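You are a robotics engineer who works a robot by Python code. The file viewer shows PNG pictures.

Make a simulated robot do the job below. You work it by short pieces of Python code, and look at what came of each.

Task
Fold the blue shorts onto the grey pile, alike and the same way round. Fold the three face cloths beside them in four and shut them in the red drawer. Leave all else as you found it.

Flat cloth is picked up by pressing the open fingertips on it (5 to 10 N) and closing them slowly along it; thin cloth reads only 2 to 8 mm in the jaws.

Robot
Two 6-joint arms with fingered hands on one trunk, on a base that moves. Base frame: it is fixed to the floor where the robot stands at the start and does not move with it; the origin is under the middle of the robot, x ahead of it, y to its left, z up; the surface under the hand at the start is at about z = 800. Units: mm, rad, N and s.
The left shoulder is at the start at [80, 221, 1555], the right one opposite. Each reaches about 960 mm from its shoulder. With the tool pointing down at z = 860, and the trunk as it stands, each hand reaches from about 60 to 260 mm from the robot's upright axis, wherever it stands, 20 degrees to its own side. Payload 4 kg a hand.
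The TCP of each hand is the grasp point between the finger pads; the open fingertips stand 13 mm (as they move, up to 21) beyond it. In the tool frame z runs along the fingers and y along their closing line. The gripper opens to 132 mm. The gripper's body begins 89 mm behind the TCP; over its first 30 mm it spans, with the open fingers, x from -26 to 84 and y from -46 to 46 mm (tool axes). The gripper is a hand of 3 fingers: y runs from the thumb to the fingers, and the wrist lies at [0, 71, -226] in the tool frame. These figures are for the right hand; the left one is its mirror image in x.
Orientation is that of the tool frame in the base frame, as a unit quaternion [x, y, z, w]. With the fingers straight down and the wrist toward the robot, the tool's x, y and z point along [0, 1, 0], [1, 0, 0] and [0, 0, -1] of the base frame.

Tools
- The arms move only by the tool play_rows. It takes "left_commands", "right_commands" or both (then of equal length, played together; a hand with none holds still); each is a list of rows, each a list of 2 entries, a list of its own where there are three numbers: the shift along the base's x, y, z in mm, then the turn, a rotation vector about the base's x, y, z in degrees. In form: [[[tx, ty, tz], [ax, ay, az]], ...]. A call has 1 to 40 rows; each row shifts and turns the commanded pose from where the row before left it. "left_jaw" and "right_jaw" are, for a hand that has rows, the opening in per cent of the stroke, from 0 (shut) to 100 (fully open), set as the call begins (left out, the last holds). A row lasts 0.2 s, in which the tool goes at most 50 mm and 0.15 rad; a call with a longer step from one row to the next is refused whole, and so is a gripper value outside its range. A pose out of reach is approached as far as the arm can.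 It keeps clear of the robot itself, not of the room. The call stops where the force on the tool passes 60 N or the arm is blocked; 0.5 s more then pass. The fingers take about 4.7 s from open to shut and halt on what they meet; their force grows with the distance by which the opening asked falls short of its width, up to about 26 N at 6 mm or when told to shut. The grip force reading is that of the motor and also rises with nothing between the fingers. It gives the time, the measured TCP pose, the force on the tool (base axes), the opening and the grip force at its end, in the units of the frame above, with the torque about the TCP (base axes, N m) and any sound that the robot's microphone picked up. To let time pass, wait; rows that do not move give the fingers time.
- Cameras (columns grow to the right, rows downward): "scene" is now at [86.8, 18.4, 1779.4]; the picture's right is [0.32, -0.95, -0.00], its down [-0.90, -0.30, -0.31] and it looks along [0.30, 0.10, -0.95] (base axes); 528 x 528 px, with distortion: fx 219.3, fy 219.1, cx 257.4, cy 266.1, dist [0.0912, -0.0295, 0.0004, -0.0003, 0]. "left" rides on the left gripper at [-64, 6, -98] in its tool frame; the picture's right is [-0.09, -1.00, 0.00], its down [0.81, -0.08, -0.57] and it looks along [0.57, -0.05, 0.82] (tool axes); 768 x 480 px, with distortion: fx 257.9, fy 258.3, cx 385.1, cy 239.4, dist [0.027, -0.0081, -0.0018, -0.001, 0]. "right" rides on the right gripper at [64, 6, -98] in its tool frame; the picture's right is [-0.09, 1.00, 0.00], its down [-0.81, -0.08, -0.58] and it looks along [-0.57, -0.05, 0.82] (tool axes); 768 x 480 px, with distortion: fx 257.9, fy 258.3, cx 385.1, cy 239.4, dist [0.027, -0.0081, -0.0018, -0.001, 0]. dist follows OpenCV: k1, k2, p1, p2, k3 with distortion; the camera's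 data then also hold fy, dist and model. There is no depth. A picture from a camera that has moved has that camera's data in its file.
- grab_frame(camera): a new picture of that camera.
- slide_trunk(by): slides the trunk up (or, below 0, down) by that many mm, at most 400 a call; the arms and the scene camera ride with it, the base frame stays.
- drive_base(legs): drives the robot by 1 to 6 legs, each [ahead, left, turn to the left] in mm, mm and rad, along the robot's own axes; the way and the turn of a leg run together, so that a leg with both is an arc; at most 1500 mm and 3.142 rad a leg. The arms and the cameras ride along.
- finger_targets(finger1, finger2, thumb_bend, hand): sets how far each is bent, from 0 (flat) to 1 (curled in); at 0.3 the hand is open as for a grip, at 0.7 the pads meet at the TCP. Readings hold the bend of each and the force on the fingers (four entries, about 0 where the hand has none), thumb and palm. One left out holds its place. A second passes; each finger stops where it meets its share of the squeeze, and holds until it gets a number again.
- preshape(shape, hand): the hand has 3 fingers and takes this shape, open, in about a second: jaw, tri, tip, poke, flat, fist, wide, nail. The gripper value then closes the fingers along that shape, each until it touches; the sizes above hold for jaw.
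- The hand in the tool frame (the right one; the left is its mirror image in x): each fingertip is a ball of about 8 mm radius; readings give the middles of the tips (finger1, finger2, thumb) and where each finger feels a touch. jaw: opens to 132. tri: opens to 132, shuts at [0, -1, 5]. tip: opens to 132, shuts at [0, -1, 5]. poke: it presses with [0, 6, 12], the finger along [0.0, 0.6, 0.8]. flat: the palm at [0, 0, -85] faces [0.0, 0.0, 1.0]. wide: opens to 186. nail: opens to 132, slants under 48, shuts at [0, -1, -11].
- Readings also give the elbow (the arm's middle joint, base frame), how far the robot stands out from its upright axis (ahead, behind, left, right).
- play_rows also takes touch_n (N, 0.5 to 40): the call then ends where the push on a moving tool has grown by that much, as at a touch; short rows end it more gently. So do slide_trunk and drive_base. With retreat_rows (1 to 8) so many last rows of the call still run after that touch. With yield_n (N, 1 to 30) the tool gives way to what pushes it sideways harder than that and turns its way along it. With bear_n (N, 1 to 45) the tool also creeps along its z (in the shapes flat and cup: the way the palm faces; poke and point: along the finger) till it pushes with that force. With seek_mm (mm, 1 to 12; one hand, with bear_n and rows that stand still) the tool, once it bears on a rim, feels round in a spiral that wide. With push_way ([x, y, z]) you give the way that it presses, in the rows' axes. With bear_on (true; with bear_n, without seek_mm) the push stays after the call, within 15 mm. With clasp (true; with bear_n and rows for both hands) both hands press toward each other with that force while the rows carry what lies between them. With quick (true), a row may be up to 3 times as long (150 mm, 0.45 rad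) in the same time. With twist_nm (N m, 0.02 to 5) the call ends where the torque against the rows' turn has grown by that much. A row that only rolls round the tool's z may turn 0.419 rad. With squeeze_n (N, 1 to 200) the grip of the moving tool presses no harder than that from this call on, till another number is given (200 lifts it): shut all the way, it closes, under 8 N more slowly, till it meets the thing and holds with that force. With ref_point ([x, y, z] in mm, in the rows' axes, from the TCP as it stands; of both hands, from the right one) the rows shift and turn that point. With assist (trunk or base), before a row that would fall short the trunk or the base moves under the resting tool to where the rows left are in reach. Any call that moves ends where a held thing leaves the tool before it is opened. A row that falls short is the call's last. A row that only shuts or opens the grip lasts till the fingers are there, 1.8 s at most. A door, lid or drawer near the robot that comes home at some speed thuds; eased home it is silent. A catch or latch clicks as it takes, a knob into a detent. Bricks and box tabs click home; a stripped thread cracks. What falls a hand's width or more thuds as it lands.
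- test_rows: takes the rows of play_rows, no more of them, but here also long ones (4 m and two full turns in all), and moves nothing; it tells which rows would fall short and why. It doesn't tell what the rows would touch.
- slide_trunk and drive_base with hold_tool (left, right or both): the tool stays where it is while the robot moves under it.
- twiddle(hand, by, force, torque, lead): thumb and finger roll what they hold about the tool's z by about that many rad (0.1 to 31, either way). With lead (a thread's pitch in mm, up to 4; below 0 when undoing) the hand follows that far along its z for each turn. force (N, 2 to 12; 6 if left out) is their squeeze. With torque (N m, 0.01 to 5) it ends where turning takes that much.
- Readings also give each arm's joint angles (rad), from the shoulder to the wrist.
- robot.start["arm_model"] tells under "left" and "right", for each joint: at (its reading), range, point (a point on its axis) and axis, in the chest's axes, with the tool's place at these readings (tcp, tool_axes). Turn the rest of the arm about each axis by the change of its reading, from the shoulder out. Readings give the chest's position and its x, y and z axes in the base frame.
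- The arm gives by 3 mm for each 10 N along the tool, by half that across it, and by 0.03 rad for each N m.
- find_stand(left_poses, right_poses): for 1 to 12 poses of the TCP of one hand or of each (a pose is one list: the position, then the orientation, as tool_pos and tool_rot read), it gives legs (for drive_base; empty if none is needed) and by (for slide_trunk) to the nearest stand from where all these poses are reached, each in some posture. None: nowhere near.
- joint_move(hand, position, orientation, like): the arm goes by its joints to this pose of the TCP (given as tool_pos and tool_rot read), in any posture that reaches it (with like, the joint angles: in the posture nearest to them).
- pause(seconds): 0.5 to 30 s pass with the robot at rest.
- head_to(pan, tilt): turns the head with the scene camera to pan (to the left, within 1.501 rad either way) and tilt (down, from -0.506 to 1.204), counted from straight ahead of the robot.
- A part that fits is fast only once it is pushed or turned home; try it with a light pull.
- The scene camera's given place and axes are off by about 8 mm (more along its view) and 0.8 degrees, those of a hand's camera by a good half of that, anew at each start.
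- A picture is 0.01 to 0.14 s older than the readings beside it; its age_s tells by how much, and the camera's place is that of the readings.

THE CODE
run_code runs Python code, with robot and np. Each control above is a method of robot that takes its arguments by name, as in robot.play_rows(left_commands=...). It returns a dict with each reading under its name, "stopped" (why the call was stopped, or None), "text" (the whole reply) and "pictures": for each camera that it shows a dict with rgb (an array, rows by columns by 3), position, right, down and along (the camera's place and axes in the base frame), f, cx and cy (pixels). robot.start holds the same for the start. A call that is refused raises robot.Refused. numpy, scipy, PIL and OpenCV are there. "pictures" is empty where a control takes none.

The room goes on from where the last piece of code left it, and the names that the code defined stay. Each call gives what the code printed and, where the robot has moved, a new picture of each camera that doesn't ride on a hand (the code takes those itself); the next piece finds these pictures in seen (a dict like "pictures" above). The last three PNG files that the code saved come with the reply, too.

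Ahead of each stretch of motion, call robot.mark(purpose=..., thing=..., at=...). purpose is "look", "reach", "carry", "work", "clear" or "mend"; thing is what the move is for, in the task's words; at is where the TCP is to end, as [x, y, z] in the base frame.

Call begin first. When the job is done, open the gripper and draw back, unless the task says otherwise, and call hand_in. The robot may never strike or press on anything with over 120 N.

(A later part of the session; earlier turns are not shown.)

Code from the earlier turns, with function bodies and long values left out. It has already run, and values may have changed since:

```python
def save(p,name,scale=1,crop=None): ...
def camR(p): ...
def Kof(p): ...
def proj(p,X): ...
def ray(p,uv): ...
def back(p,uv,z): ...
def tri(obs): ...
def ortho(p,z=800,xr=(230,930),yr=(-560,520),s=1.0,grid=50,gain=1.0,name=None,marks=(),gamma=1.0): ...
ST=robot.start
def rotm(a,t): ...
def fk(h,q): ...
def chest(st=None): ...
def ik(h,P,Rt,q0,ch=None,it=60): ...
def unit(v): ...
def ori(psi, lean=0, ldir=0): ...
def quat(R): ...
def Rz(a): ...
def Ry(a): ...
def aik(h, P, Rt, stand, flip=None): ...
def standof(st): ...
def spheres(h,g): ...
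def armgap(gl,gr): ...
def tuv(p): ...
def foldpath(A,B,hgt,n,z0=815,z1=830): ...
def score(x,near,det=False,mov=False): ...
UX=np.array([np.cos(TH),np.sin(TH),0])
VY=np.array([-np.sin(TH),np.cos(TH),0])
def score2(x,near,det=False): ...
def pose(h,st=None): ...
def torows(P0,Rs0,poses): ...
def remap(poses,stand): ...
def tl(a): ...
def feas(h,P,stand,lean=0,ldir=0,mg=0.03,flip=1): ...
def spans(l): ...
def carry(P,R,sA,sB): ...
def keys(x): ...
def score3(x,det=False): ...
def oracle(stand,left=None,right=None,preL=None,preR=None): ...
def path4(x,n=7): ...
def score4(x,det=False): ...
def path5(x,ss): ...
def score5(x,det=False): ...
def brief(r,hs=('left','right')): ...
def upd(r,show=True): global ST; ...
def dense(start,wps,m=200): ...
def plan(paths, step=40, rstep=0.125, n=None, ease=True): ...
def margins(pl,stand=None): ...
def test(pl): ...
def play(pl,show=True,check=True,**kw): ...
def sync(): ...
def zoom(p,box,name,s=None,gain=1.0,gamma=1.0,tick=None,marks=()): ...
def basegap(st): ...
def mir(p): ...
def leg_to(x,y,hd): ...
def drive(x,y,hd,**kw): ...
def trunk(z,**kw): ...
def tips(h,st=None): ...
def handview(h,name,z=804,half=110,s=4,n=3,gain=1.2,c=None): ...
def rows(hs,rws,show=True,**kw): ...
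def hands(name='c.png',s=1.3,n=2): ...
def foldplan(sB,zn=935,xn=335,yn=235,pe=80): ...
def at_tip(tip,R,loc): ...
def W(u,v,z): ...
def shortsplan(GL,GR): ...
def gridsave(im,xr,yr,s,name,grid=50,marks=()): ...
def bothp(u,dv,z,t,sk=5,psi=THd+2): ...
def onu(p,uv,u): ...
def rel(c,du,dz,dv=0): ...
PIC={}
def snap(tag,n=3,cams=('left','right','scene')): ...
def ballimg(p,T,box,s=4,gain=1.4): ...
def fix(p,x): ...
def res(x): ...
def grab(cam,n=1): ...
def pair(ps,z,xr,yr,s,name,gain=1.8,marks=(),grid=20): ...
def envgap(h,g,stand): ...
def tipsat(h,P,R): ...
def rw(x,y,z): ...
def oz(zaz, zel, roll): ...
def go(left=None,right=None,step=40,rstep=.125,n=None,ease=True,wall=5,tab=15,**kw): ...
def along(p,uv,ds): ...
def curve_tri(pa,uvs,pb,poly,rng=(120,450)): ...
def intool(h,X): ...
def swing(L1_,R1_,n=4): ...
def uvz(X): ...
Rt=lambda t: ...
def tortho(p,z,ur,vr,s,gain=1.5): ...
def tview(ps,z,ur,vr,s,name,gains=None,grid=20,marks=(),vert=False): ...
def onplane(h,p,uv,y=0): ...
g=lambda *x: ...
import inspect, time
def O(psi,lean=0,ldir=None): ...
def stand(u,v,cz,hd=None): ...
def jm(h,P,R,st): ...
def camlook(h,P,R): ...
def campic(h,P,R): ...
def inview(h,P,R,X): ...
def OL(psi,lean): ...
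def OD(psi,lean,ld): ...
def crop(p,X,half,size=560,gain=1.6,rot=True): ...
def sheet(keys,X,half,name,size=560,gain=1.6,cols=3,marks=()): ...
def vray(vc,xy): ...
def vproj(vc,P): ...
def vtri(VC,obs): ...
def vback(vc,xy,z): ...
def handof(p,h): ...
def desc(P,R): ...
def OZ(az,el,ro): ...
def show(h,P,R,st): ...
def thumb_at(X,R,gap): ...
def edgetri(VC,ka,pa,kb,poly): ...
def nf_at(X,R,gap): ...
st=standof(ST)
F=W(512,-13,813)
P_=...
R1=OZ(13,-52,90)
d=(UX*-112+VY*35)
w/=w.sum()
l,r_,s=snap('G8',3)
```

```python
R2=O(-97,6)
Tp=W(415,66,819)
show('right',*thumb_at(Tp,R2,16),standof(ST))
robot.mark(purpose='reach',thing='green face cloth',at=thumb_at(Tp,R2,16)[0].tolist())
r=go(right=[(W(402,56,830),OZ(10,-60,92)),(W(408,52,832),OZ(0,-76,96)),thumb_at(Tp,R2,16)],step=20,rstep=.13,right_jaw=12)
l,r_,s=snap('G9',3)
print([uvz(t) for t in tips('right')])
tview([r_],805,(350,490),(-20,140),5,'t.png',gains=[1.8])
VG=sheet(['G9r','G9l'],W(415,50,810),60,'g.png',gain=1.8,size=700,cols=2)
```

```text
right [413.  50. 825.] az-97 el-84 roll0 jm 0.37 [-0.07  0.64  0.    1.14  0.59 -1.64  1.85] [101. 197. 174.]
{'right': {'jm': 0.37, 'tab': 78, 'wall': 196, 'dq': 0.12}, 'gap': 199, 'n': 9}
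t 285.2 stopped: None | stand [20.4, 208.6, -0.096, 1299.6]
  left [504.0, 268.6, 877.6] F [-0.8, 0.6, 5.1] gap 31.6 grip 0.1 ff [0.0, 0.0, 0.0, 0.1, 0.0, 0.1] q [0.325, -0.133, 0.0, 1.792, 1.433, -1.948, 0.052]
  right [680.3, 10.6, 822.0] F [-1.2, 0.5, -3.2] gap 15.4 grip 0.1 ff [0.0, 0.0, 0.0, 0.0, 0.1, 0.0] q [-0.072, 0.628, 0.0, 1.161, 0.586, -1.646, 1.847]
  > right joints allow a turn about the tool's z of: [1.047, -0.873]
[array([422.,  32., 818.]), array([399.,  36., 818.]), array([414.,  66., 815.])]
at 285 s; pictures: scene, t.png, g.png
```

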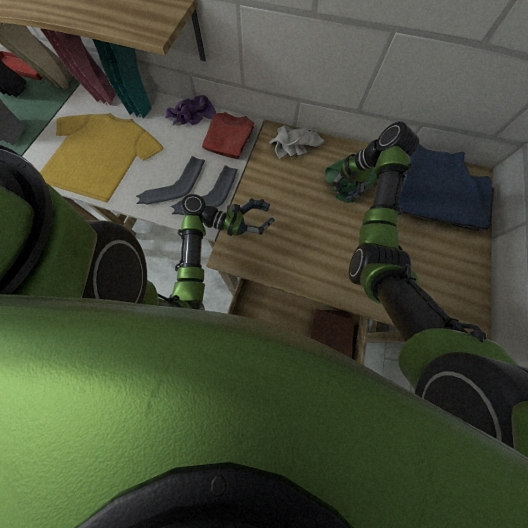

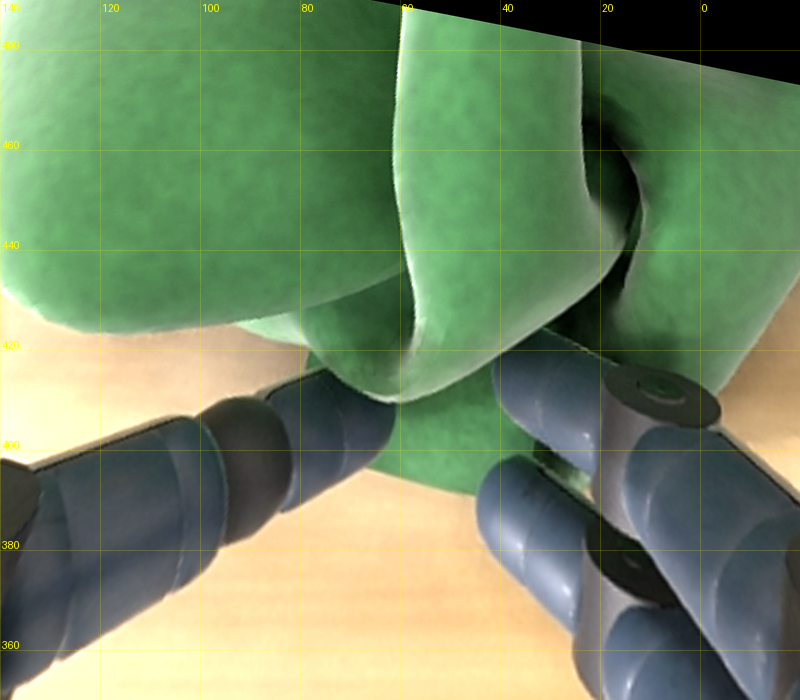

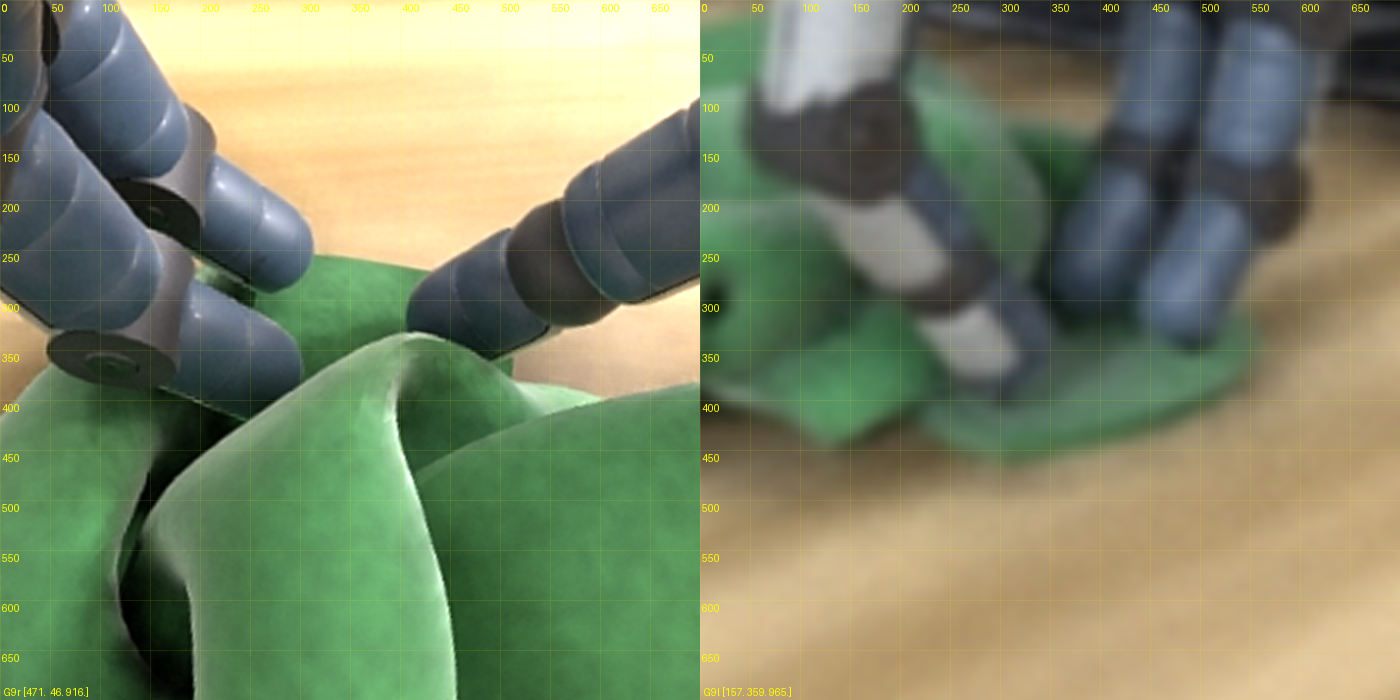

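```python
robot.mark(purpose='work',thing='green face cloth',at=(pose('right')[0]+[0,0,-5]).tolist())
r=rows(['right'],[[[0,0,-2.5],[0,0,0]],[[0,0,-2],[0,0,0]],[[0,0,0],[0,0,0]]],bear_n=4)
print([uvz(t) for t in tips('right')])
r=rows(['right'],[[[0,0,0],[0,0,0]]]*6,right_jaw=35,bear_n=4)
l,r_,s=snap('G10',3)
print([uvz(t) for t in tips('right')])
tview([r_],805,(350,490),(-20,140),5,'t.png',gains=[1.8])
VG=sheet(['G10r','G10l'],W(415,50,810),60,'g.png',gain=1.8,size=700,cols=2)
```

```text
t 286.5 stopped: None | stand [18.0, 209.6, -0.096, 1299.8]
  left [503.2, 269.3, 877.9] F [-0.4, 0.3, 5.0] gap 31.6 grip 0.1 ff [0.0, 0.0, 0.0, 0.0, 0.1, 0.1] q [0.325, -0.131, 0.0, 1.787, 1.433, -1.946, 0.051]
  right [680.8, 11.0, 816.3] F [-3.4, 3.4, 12.3] gap 17.8 grip 5.8 ff [0.0, 0.0, 0.0, 0.0, 0.1, 0.1] q [-0.068, 0.63, 0.0, 1.134, 0.592, -1.625, 1.831]
  > right joints allow a turn about the tool's z of: [1.047, -1.222]
[array([423.,  33., 813.]), array([399.,  37., 812.]), array([414.,  65., 811.])]
t 289.0 stopped: None | stand [19.6, 208.9, -0.096, 1299.6]
  left [503.8, 268.7, 877.8] F [-0.9, 0.9, 5.1] gap 31.6 grip 0.0 ff [0.0, 0.1, 0.1, 0.0, 0.0, 0.0] q [0.325, -0.133, 0.0, 1.791, 1.433, -1.946, 0.052]
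  right [680.5, 9.8, 816.5] F [-0.2, 0.6, 3.7] gap 32.2 grip 0.8 ff [0.0, 0.1, 0.0, 0.0, 0.1, 0.0] q [-0.07, 0.627, 0.0, 1.145, 0.586, -1.63, 1.836]
  > right joints allow a turn about the tool's z of: [1.047, -1.222]
[array([422.,  24., 814.]), array([397.,  27., 814.]), array([415.,  69., 812.])]
at 289 s; pictures: scene, t.png, g.png
```

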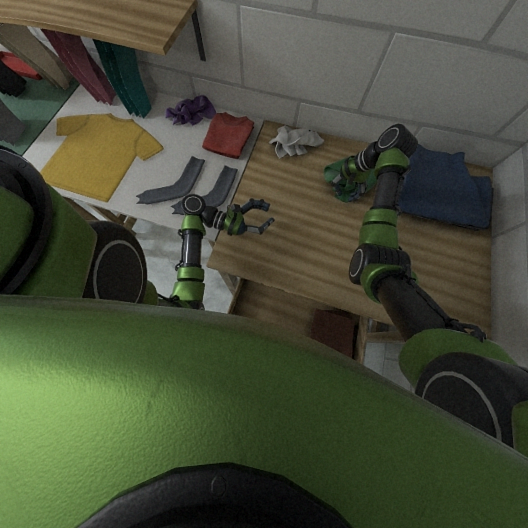

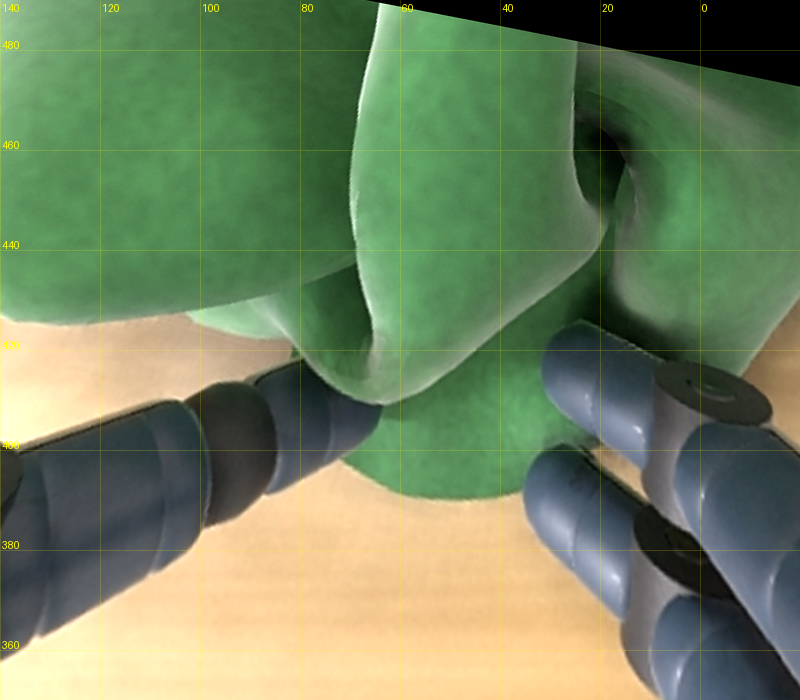

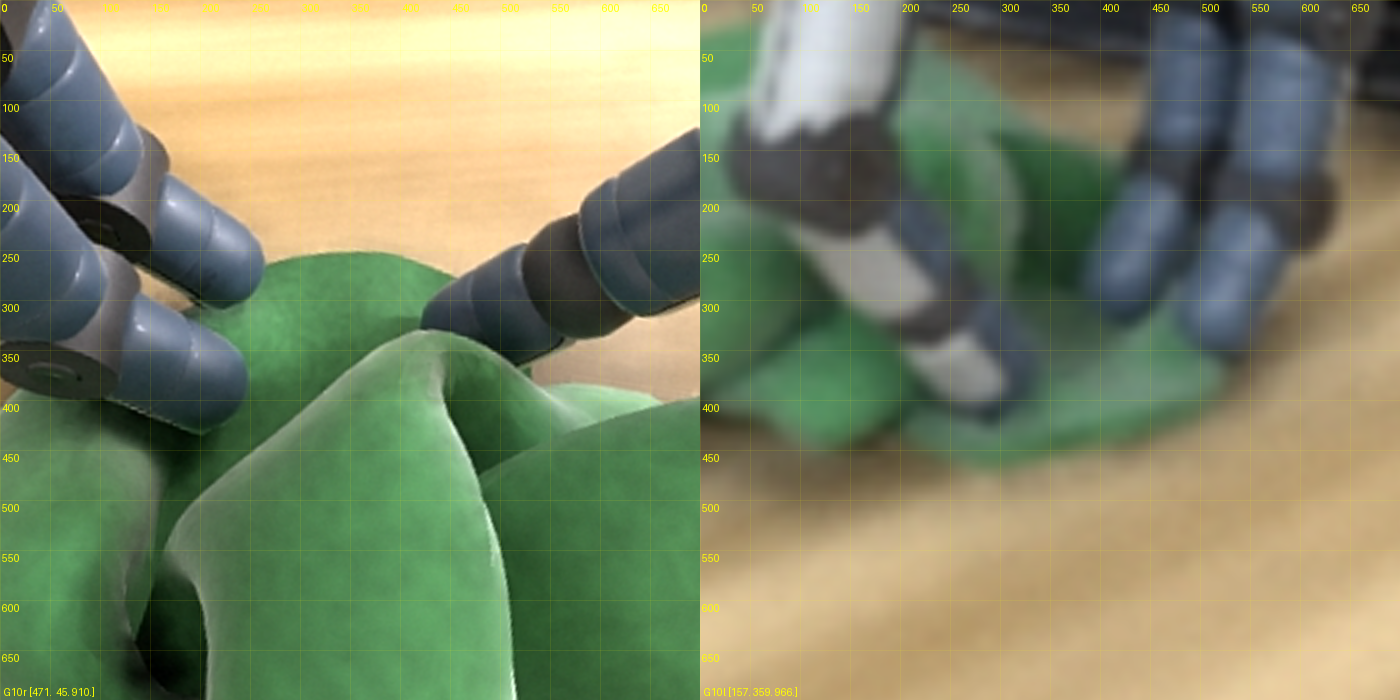

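```python
R3=O(-97,2)
r=go(right=[thumb_at(W(417,74,815),R3,46)],n=3,right_jaw=35)
l,r_,s=snap('G11',3)
print([uvz(t) for t in tips('right')])
tview([r_],805,(350,490),(-20,140),5,'t.png',gains=[1.8])
VG=sheet(['G11r','G11l'],W(415,50,810),60,'g.png',gain=1.8,size=700,cols=2)
```

```text
{'right': {'jm': 0.37, 'tab': 94, 'wall': 197, 'dq': 0.02}, 'gap': 231, 'n': 3}
t 290.3 stopped: None | stand [20.0, 208.7, -0.096, 1299.6]
  left [504.0, 268.7, 877.8] F [-1.0, 0.6, 5.3] gap 31.6 grip 0.0 ff [0.0, 0.0, 0.0, 0.0, 0.0, 0.0] q [0.325, -0.133, 0.0, 1.792, 1.433, -1.948, 0.052]
  right [679.7, 2.3, 817.8] F [-1.3, 1.3, -1.0] gap 29.2 grip 1.0 ff [0.1, 0.1, 0.0, 0.0, 0.0, 0.1] q [-0.031, 0.616, 0.0, 1.157, 0.658, -1.639, 1.81]
  > right joints allow a turn about the tool's z of: [1.047, -0.873]
[array([421.,  16., 814.]), array([397.,  19., 814.]), array([415.,  65., 813.])]
at 290 s; pictures: scene, t.png, g.png
```

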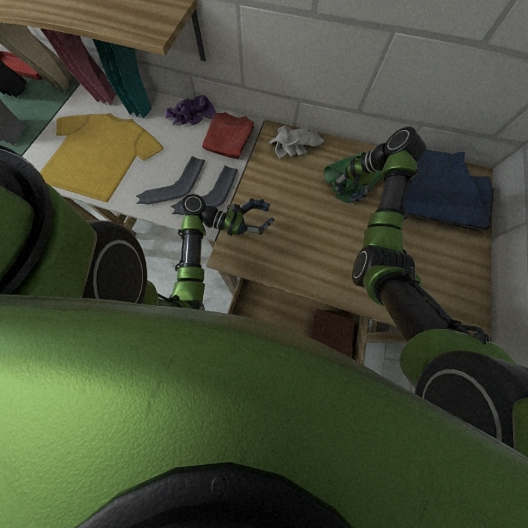

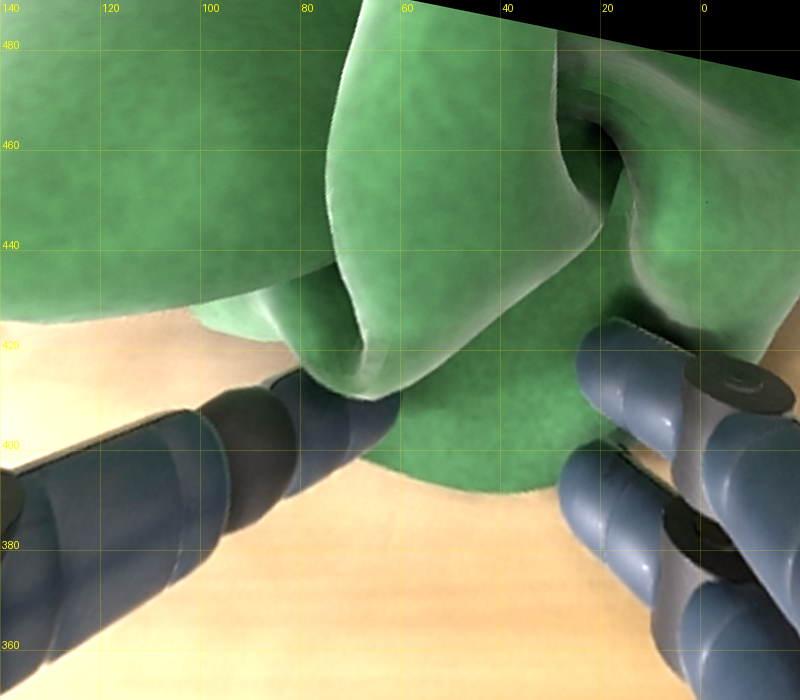

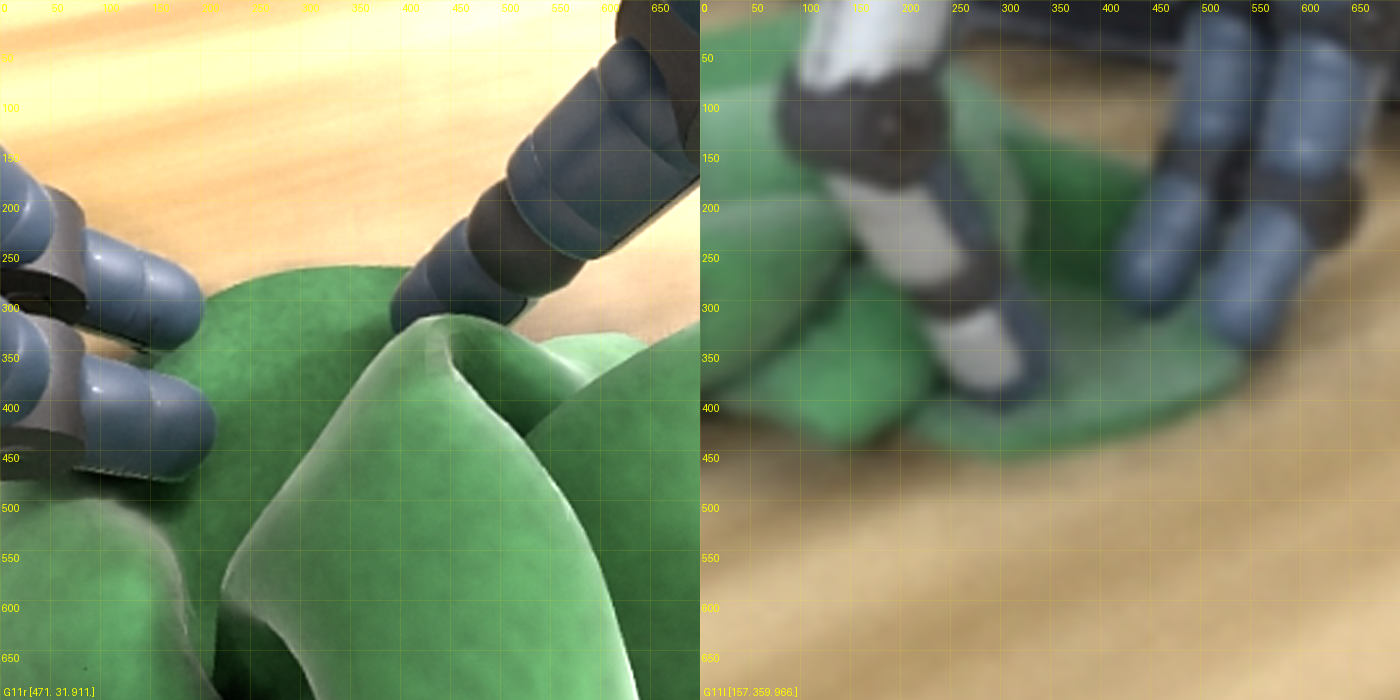

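```python
R3=O(-92,2)
r=go(right=[thumb_at(W(415,74,819),R3,41)],n=3,right_jaw=31)
print([uvz(t) for t in tips('right')])
l,r_,s=snap('G12',3)
tview([r_],805,(350,490),(-20,140),5,'t.png',gains=[1.8])
VG=sheet(['G12r','G12l'],W(415,50,810),60,'g.png',gain=1.8,size=700,cols=2,marks=[np.r_[t[:2],804] for t in tips('right')])
```

```text
{'right': {'jm': 0.33, 'tab': 98, 'wall': 196, 'dq': 0.02}, 'gap': 237, 'n': 3}
t 291.6 stopped: None | stand [20.4, 208.5, -0.096, 1299.6]
  left [504.0, 268.6, 877.7] F [-0.8, 0.6, 5.4] gap 31.6 grip 0.0 ff [0.1, 0.0, 0.0, 0.0, 0.0, 0.0] q [0.325, -0.133, 0.0, 1.792, 1.433, -1.948, 0.052]
  right [680.7, 4.5, 820.8] F [-1.1, 0.4, -3.8] gap 41.4 grip 0.0 ff [0.0, 0.1, 0.0, 0.1, 0.0, 0.0] q [-0.035, 0.637, 0.0, 1.129, 0.667, -1.682, 1.745]
  > right joints allow a turn about the tool's z of: [1.222, -0.698]
[array([424.,  15., 816.]), array([400.,  16., 816.]), array([414.,  74., 817.])]
at 292 s; pictures: scene, t.png, g.png
```

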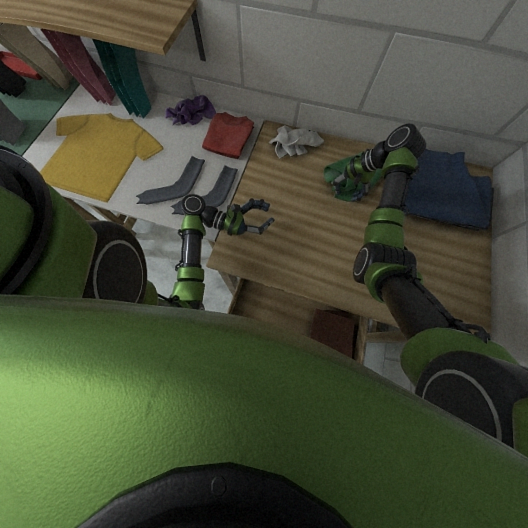

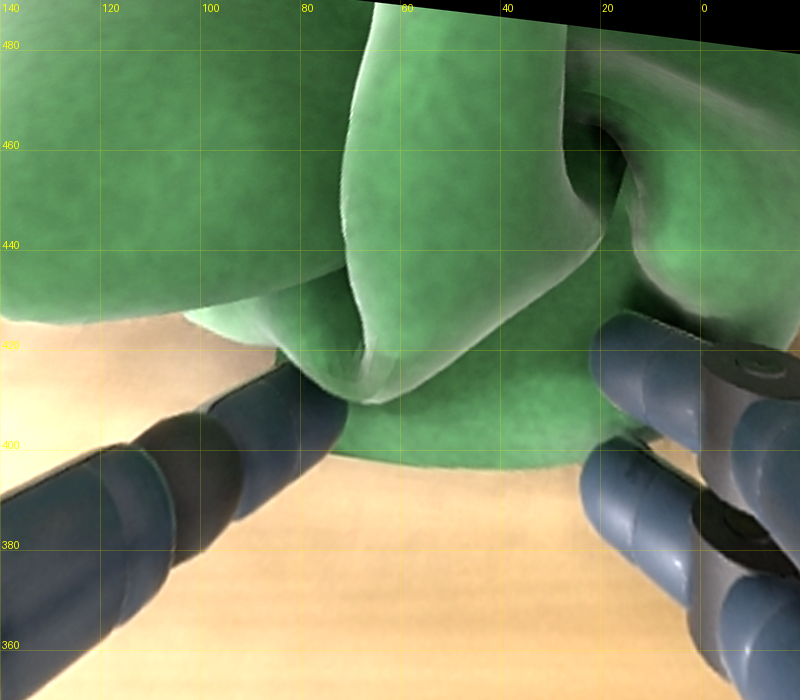

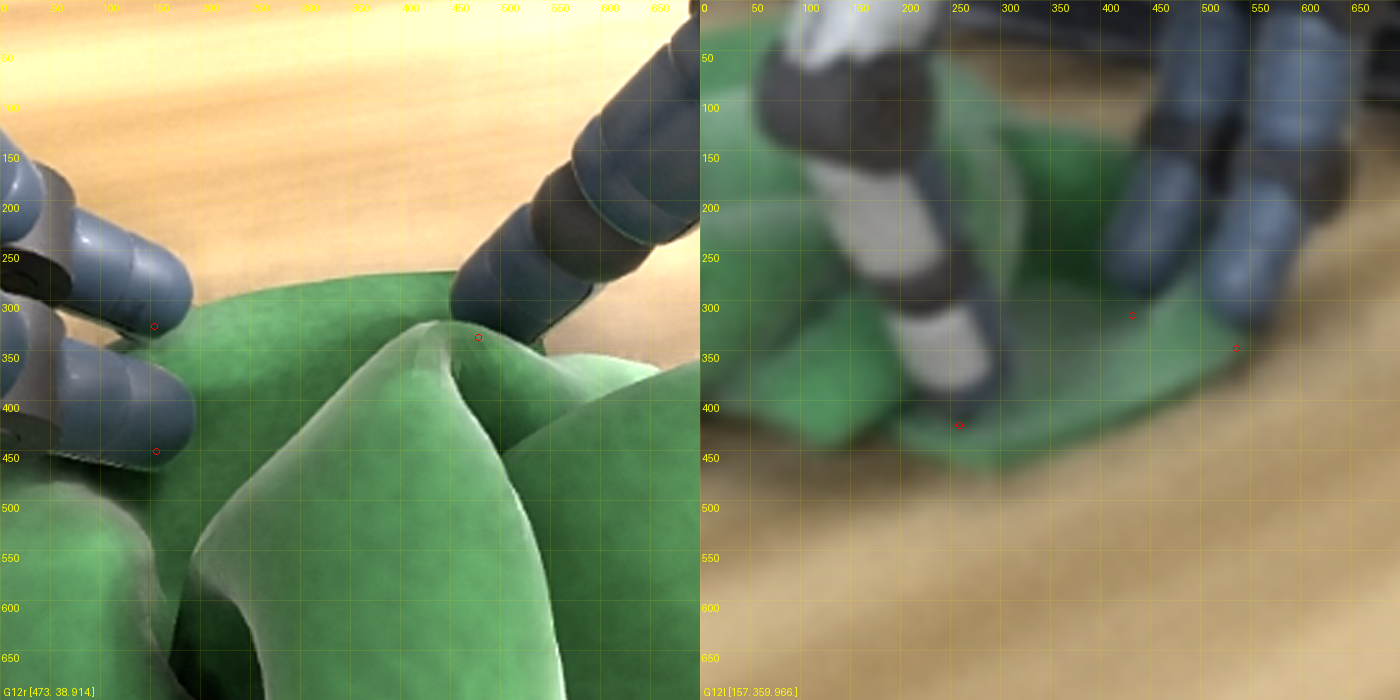

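```python
robot.mark(purpose='work',thing='green face cloth',at=W(415,45,815).tolist())
a=(UX*1).tolist()
r=rows(['right'],[[[a[0],a[1],-2],[0,0,0]],[[a[0],a[1],-1.5],[0,0,0]],[[0,0,0],[0,0,0]],[[0,0,0],[0,0,0]]],bear_n=8)
print([uvz(t) for t in tips('right')])
r=rows(['right'],[[[0,0,0],[0,0,0]]]*10,right_jaw=0,bear_n=8)
l,r_,s=snap('G13',3)
print([uvz(t) for t in tips('right')])
VG=sheet(['G13r','G13l'],W(415,50,815),60,'g.png',gain=1.8,size=700,cols=2)
```

```text
t 293.1 stopped: None | stand [17.6, 209.2, -0.096, 1299.6]
  left [503.1, 269.0, 878.0] F [-0.9, 0.8, 5.3] gap 31.6 grip 0.1 ff [0.1, 0.0, 0.0, 0.1, 0.0, 0.1] q [0.325, -0.129, 0.0, 1.787, 1.433, -1.946, 0.051]
  right [682.6, 5.2, 816.5] F [-4.9, 1.0, 11.7] gap 39.8 grip 0.0 ff [0.1, 0.2, 0.0, 0.1, 0.0, 0.0] q [-0.031, 0.648, 0.0, 1.093, 0.675, -1.663, 1.724]
  > right joints allow a turn about the tool's z of: [1.222, -1.222]
[array([426.,  16., 812.]), array([402.,  16., 813.]), array([416.,  73., 812.])]
t 297.6 stopped: None | stand [18.6, 209.1, -0.096, 1299.7]
  left [503.4, 268.9, 878.1] F [-1.1, 0.5, 4.9] gap 31.6 grip 0.1 ff [0.1, 0.0, 0.0, 0.1, 0.0, 0.0] q [0.325, -0.131, 0.0, 1.789, 1.433, -1.946, 0.052]
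  right [683.9, 5.0, 814.3] F [-0.9, 0.8, 8.2] gap 9.6 grip 25.8 ff [0.0, 0.0, 0.0, 0.1, 0.1, 0.0] q [-0.033, 0.646, 0.0, 1.091, 0.672, -1.655, 1.723]
  > right joints allow a turn about the tool's z of: [1.222, -1.222]
[array([429.,  48., 812.]), array([405.,  50., 811.]), array([417.,  66., 812.])]
at 298 s; pictures: scene, g.png
```

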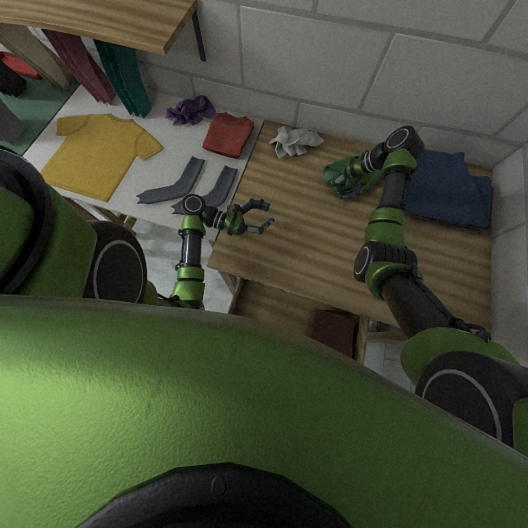

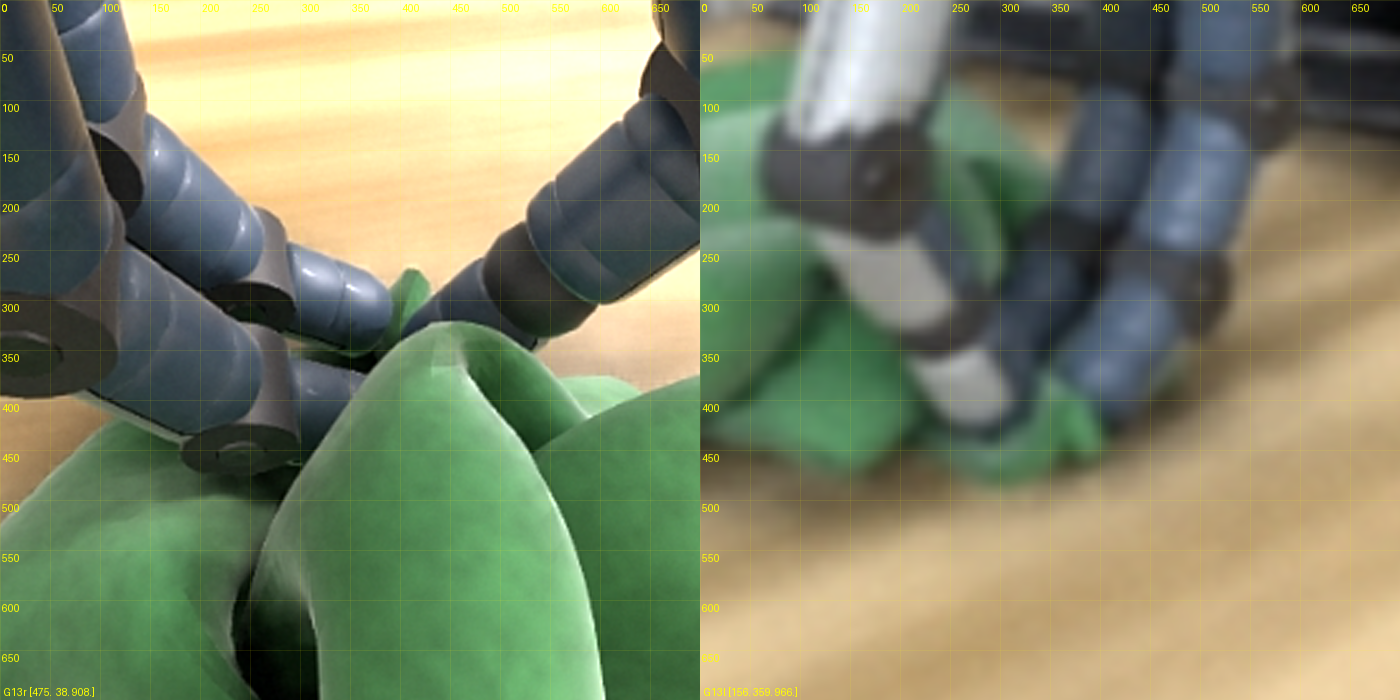

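```python
robot.mark(purpose='carry',thing='green face cloth',at=W(385,55,1165).tolist())
sync()
r=go(right=[(W(410,50,840),O(-90,3)),(W(385,55,895),O(-80,10,0))],step=25)
assert r['right_finger_gap']>5 and not r['stopped']
r=trunk(1570)
l,r_,s=snap('G14',3)
save(l,'l.png',1.5); save(r_,'r.png',1.5)
zoom(s,(280,130,400,250),'s.png',s=8,gain=1.6)
```

```text
{'right': {'jm': 0.12, 'tab': 99, 'wall': 195, 'dq': 0.12}, 'gap': 213, 'n': 6}
t 299.3 stopped: None | stand [20.2, 208.5, -0.096, 1299.6]
  left [504.1, 268.6, 877.7] F [-0.9, 0.8, 5.1] gap 31.6 grip 0.0 ff [0.0, 0.0, 0.0, 0.0, 0.1, 0.1] q [0.325, -0.133, 0.0, 1.791, 1.433, -1.948, 0.052]
  right [652.3, 16.6, 888.6] F [-0.6, 0.1, -3.4] gap 8.7 grip 25.8 ff [0.0, 0.0, 0.0, 0.0, 0.0, 0.1] q [-0.047, 0.524, 0.0, 1.517, 0.716, -1.883, 1.662]
  > right joints allow a turn about the tool's z of: [1.396, -0.175]
t 303.2 stopped: None | stand [20.9, 208.5, -0.096, 1570.0]
  left [504.1, 269.0, 1147.0] F [-0.8, 0.7, 5.0] gap 31.6 grip 0.0 ff [0.0, 0.1, 0.0, 0.1, 0.0, 0.0] q [0.326, -0.133, 0.0, 1.789, 1.433, -1.948, 0.049]
  right [652.5, 16.6, 1158.3] F [-1.1, 0.2, -3.6] gap 8.7 grip 25.6 ff [0.0, 0.0, 0.1, 0.1, 0.1, 0.1] q [-0.045, 0.524, 0.0, 1.517, 0.717, -1.885, 1.662]
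at 305 s; pictures: scene, l.png, r.png, s.png
```

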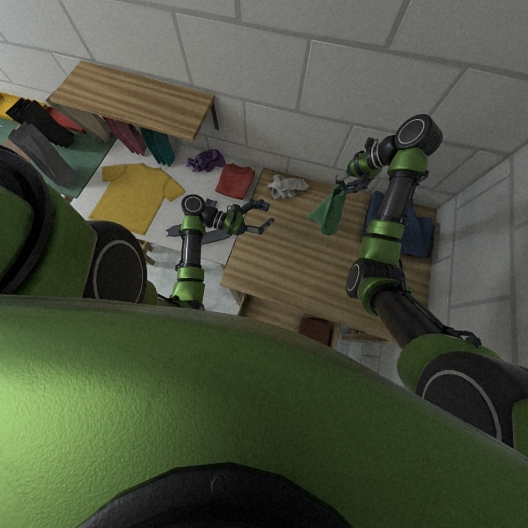

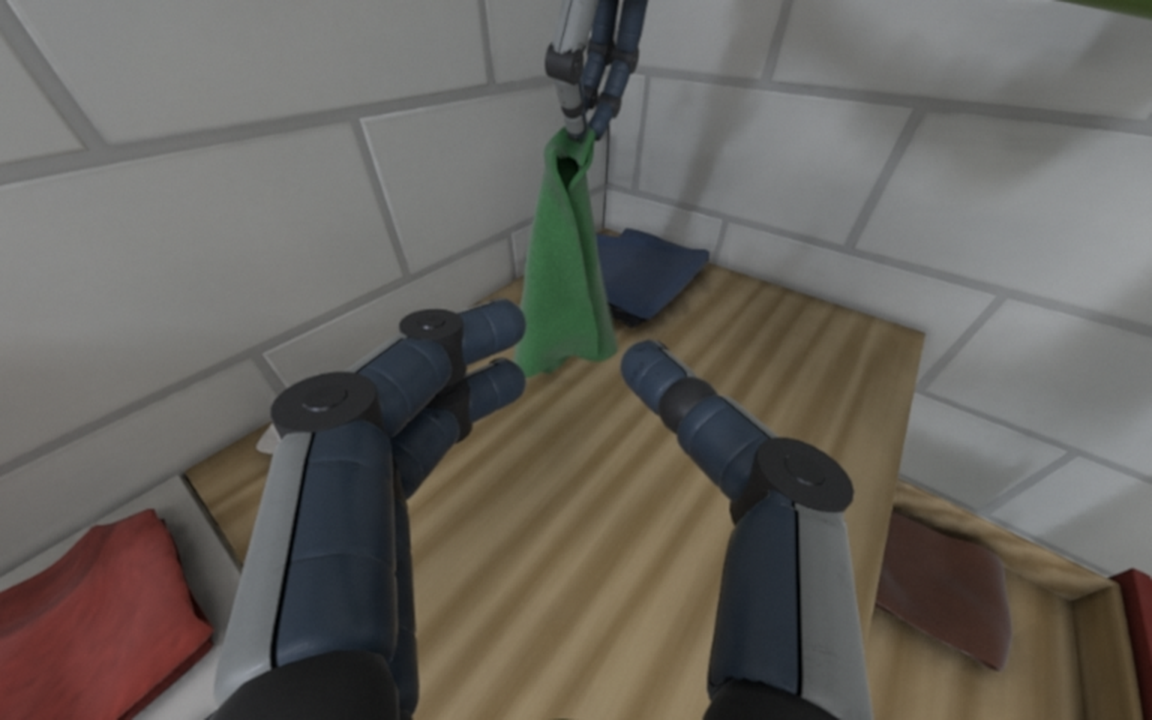

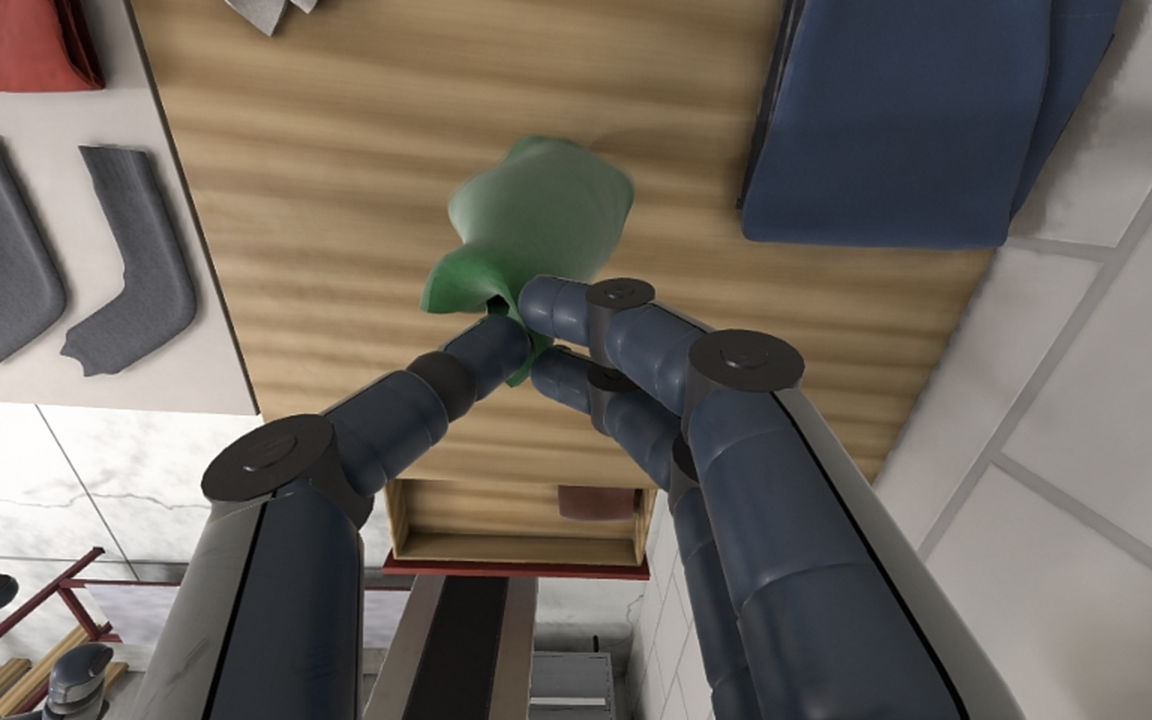

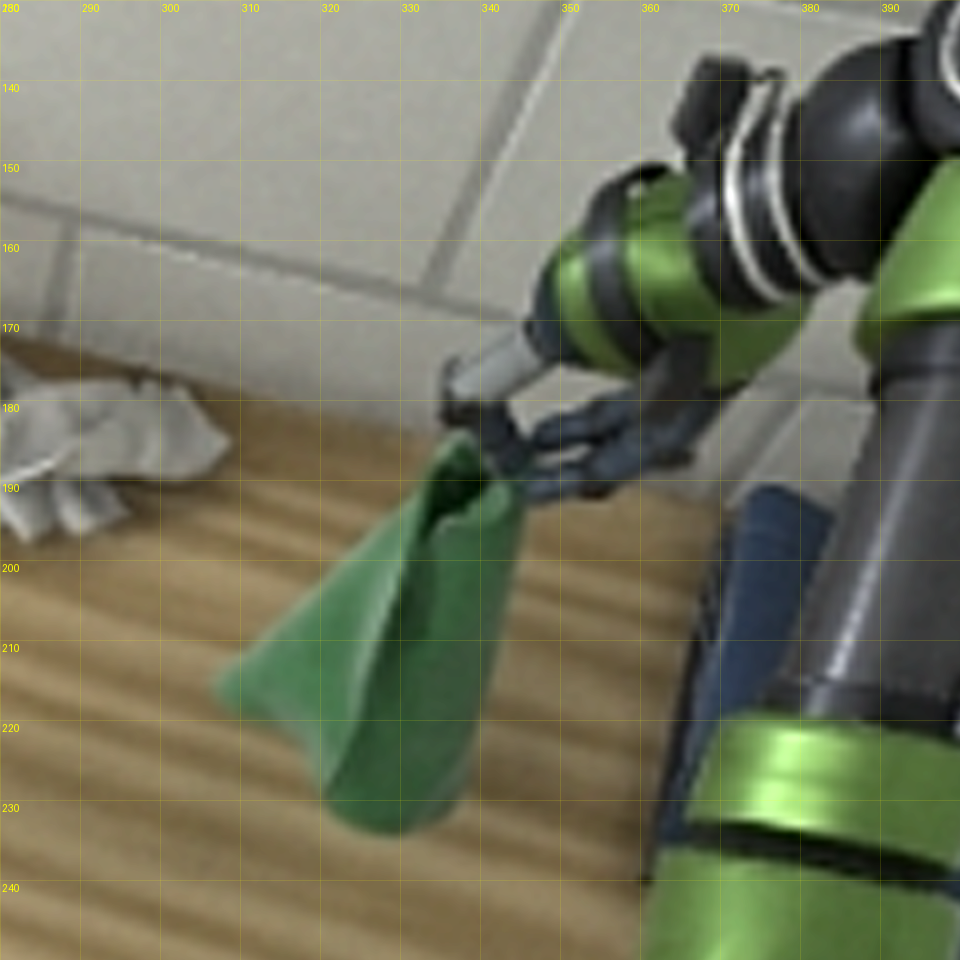

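```python
for i in range(3):
    PIC[f'G15_{i}']=grab('left',1); time.sleep(.2)
Xh=W(385,55,1000)
VG=sheet(['G14l','G15_0','G15_2','G14s'],Xh,190,'g.png',gain=1.8,size=800,cols=2)
```

```text
at 306 s; pictures: g.png
```

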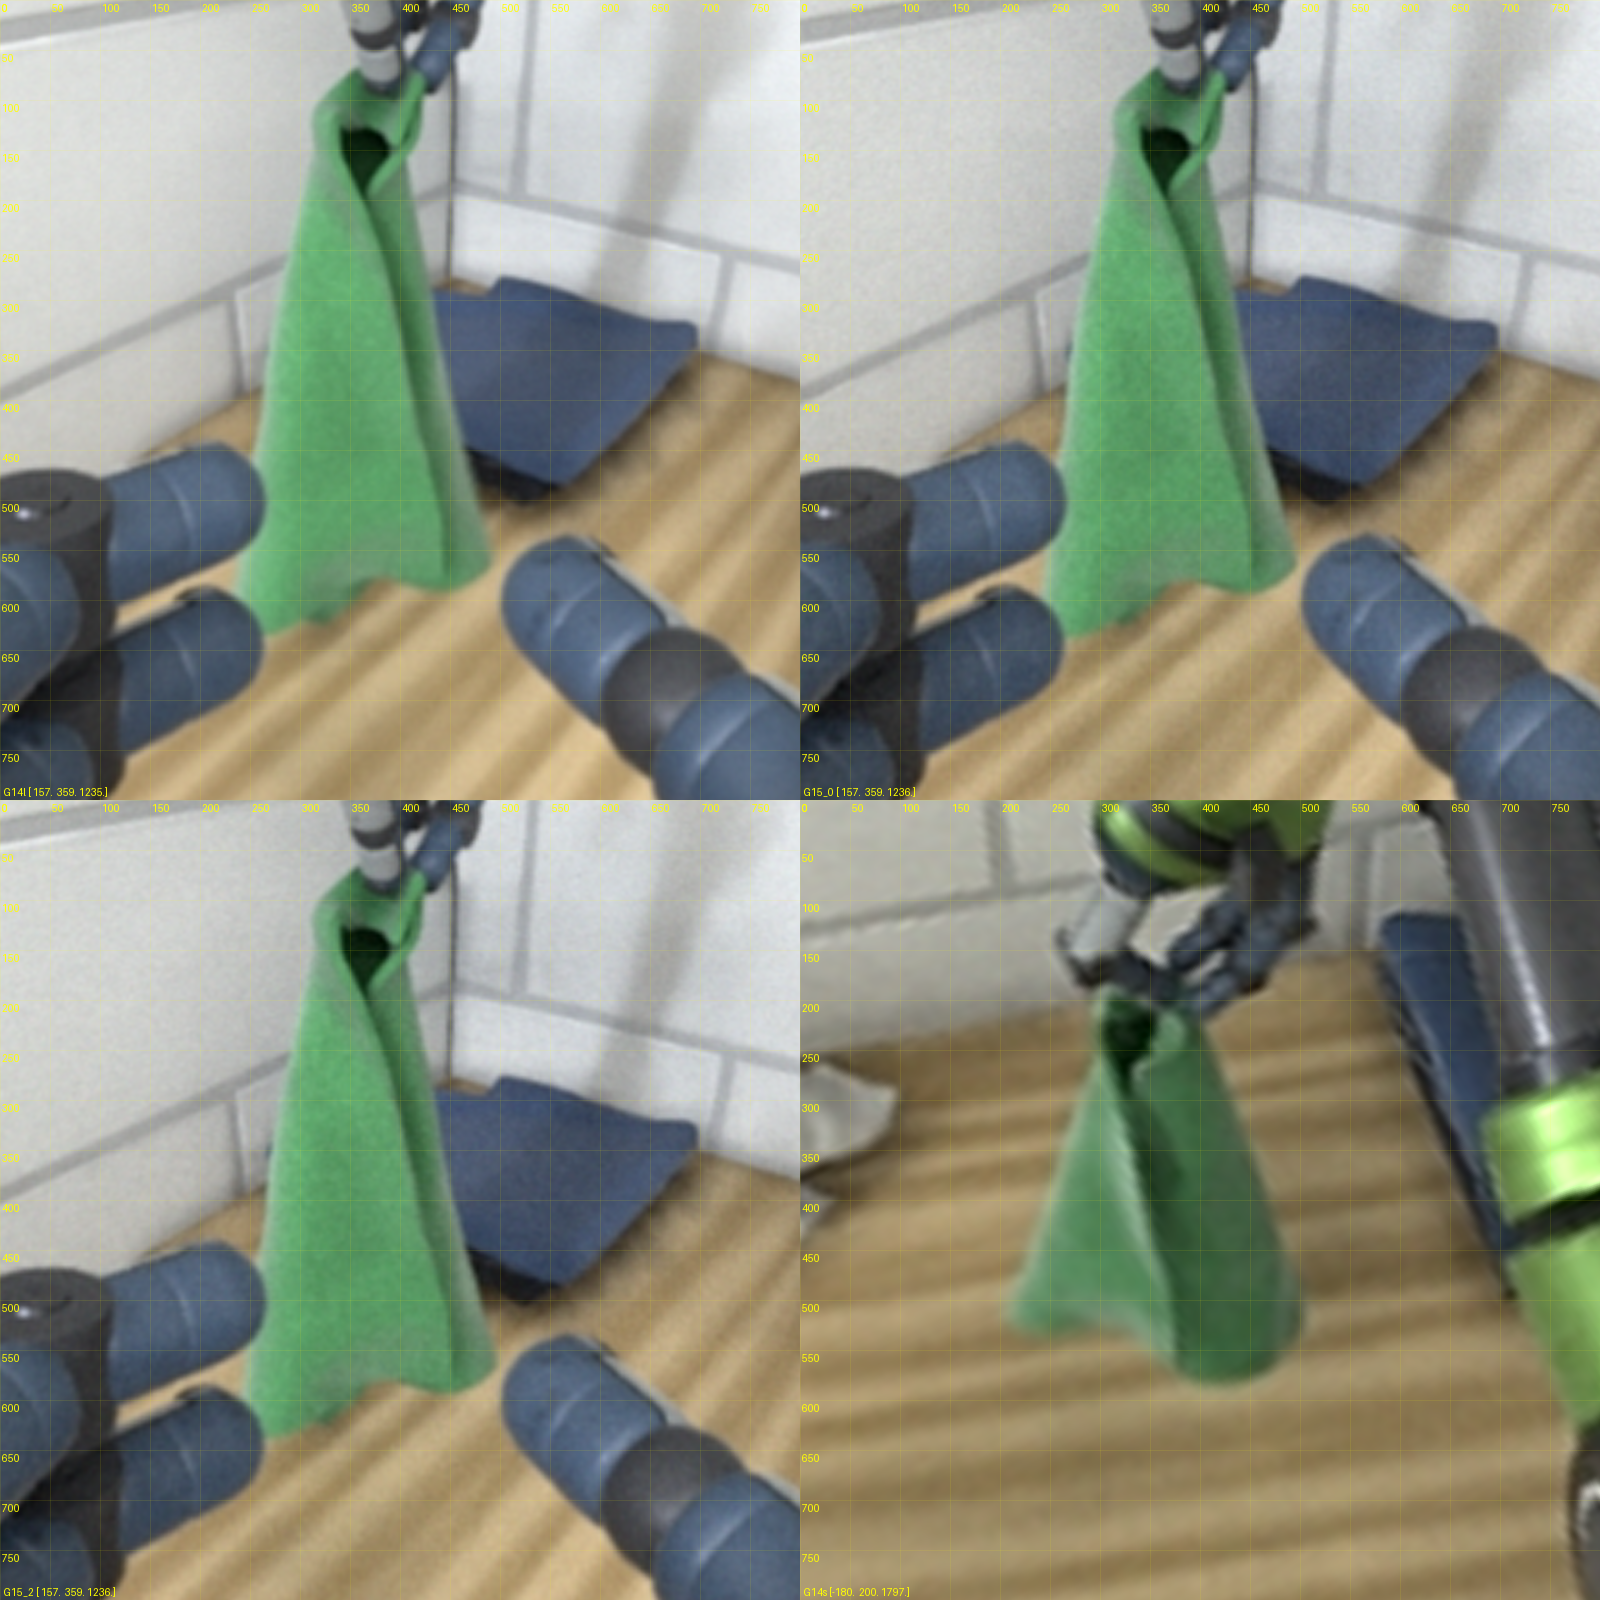

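```python
VG=sheet(['G14l','G14s','G14r'],Xh,190,'tmp.bmp',gain=1.8,size=800,cols=3)
eB=edgetri(VG,'G14l',[(340,135),(365,200),(395,280),(420,400),(438,500),(446,580)],'G14s',[(298,195),(305,235),(320,280),(345,380),(365,470),(378,550)])
print('left flute'); vtri(VG,{'G14l':(255,630),'G14s':(208,520)})
print('near lobe'); vtri(VG,{'G14l':(487,560),'G14s':(430,582)})
for z in (880,920): print(uvz(vback(VG['G14l'],(447,588),z)),uvz(vback(VG['G14s'],(378,552),z)))
print(desc(*pose('right')))
zoom(PIC['G14r'],(260,70,440,280),'r.png',s=5,gain=1.5)
```

```text
(340, 135) 0.05 [ 381.   97. 1136.]
(365, 200) 0.2 [ 373.   93. 1112.]
(395, 280) 0.4 [ 362.   89. 1081.]
(420, 400) 0.55 [ 353.   83. 1025.]
(438, 500) 0.65 [345.  79. 973.]
(446, 580) 8.66 [342.  75. 924.]
left flute
[393. 152. 922.] [array([2., 1.]), array([-1., -2.])]
near lobe
[330.  54. 926.] [array([4., 4.]), array([-1., -5.])]
[364.  40. 880.] [378.  68. 880.]
[341.  76. 920.] [354.  74. 920.]
[ 384.   54. 1158.] az-3 el-80 roll77
at 306 s; pictures: r.png
```

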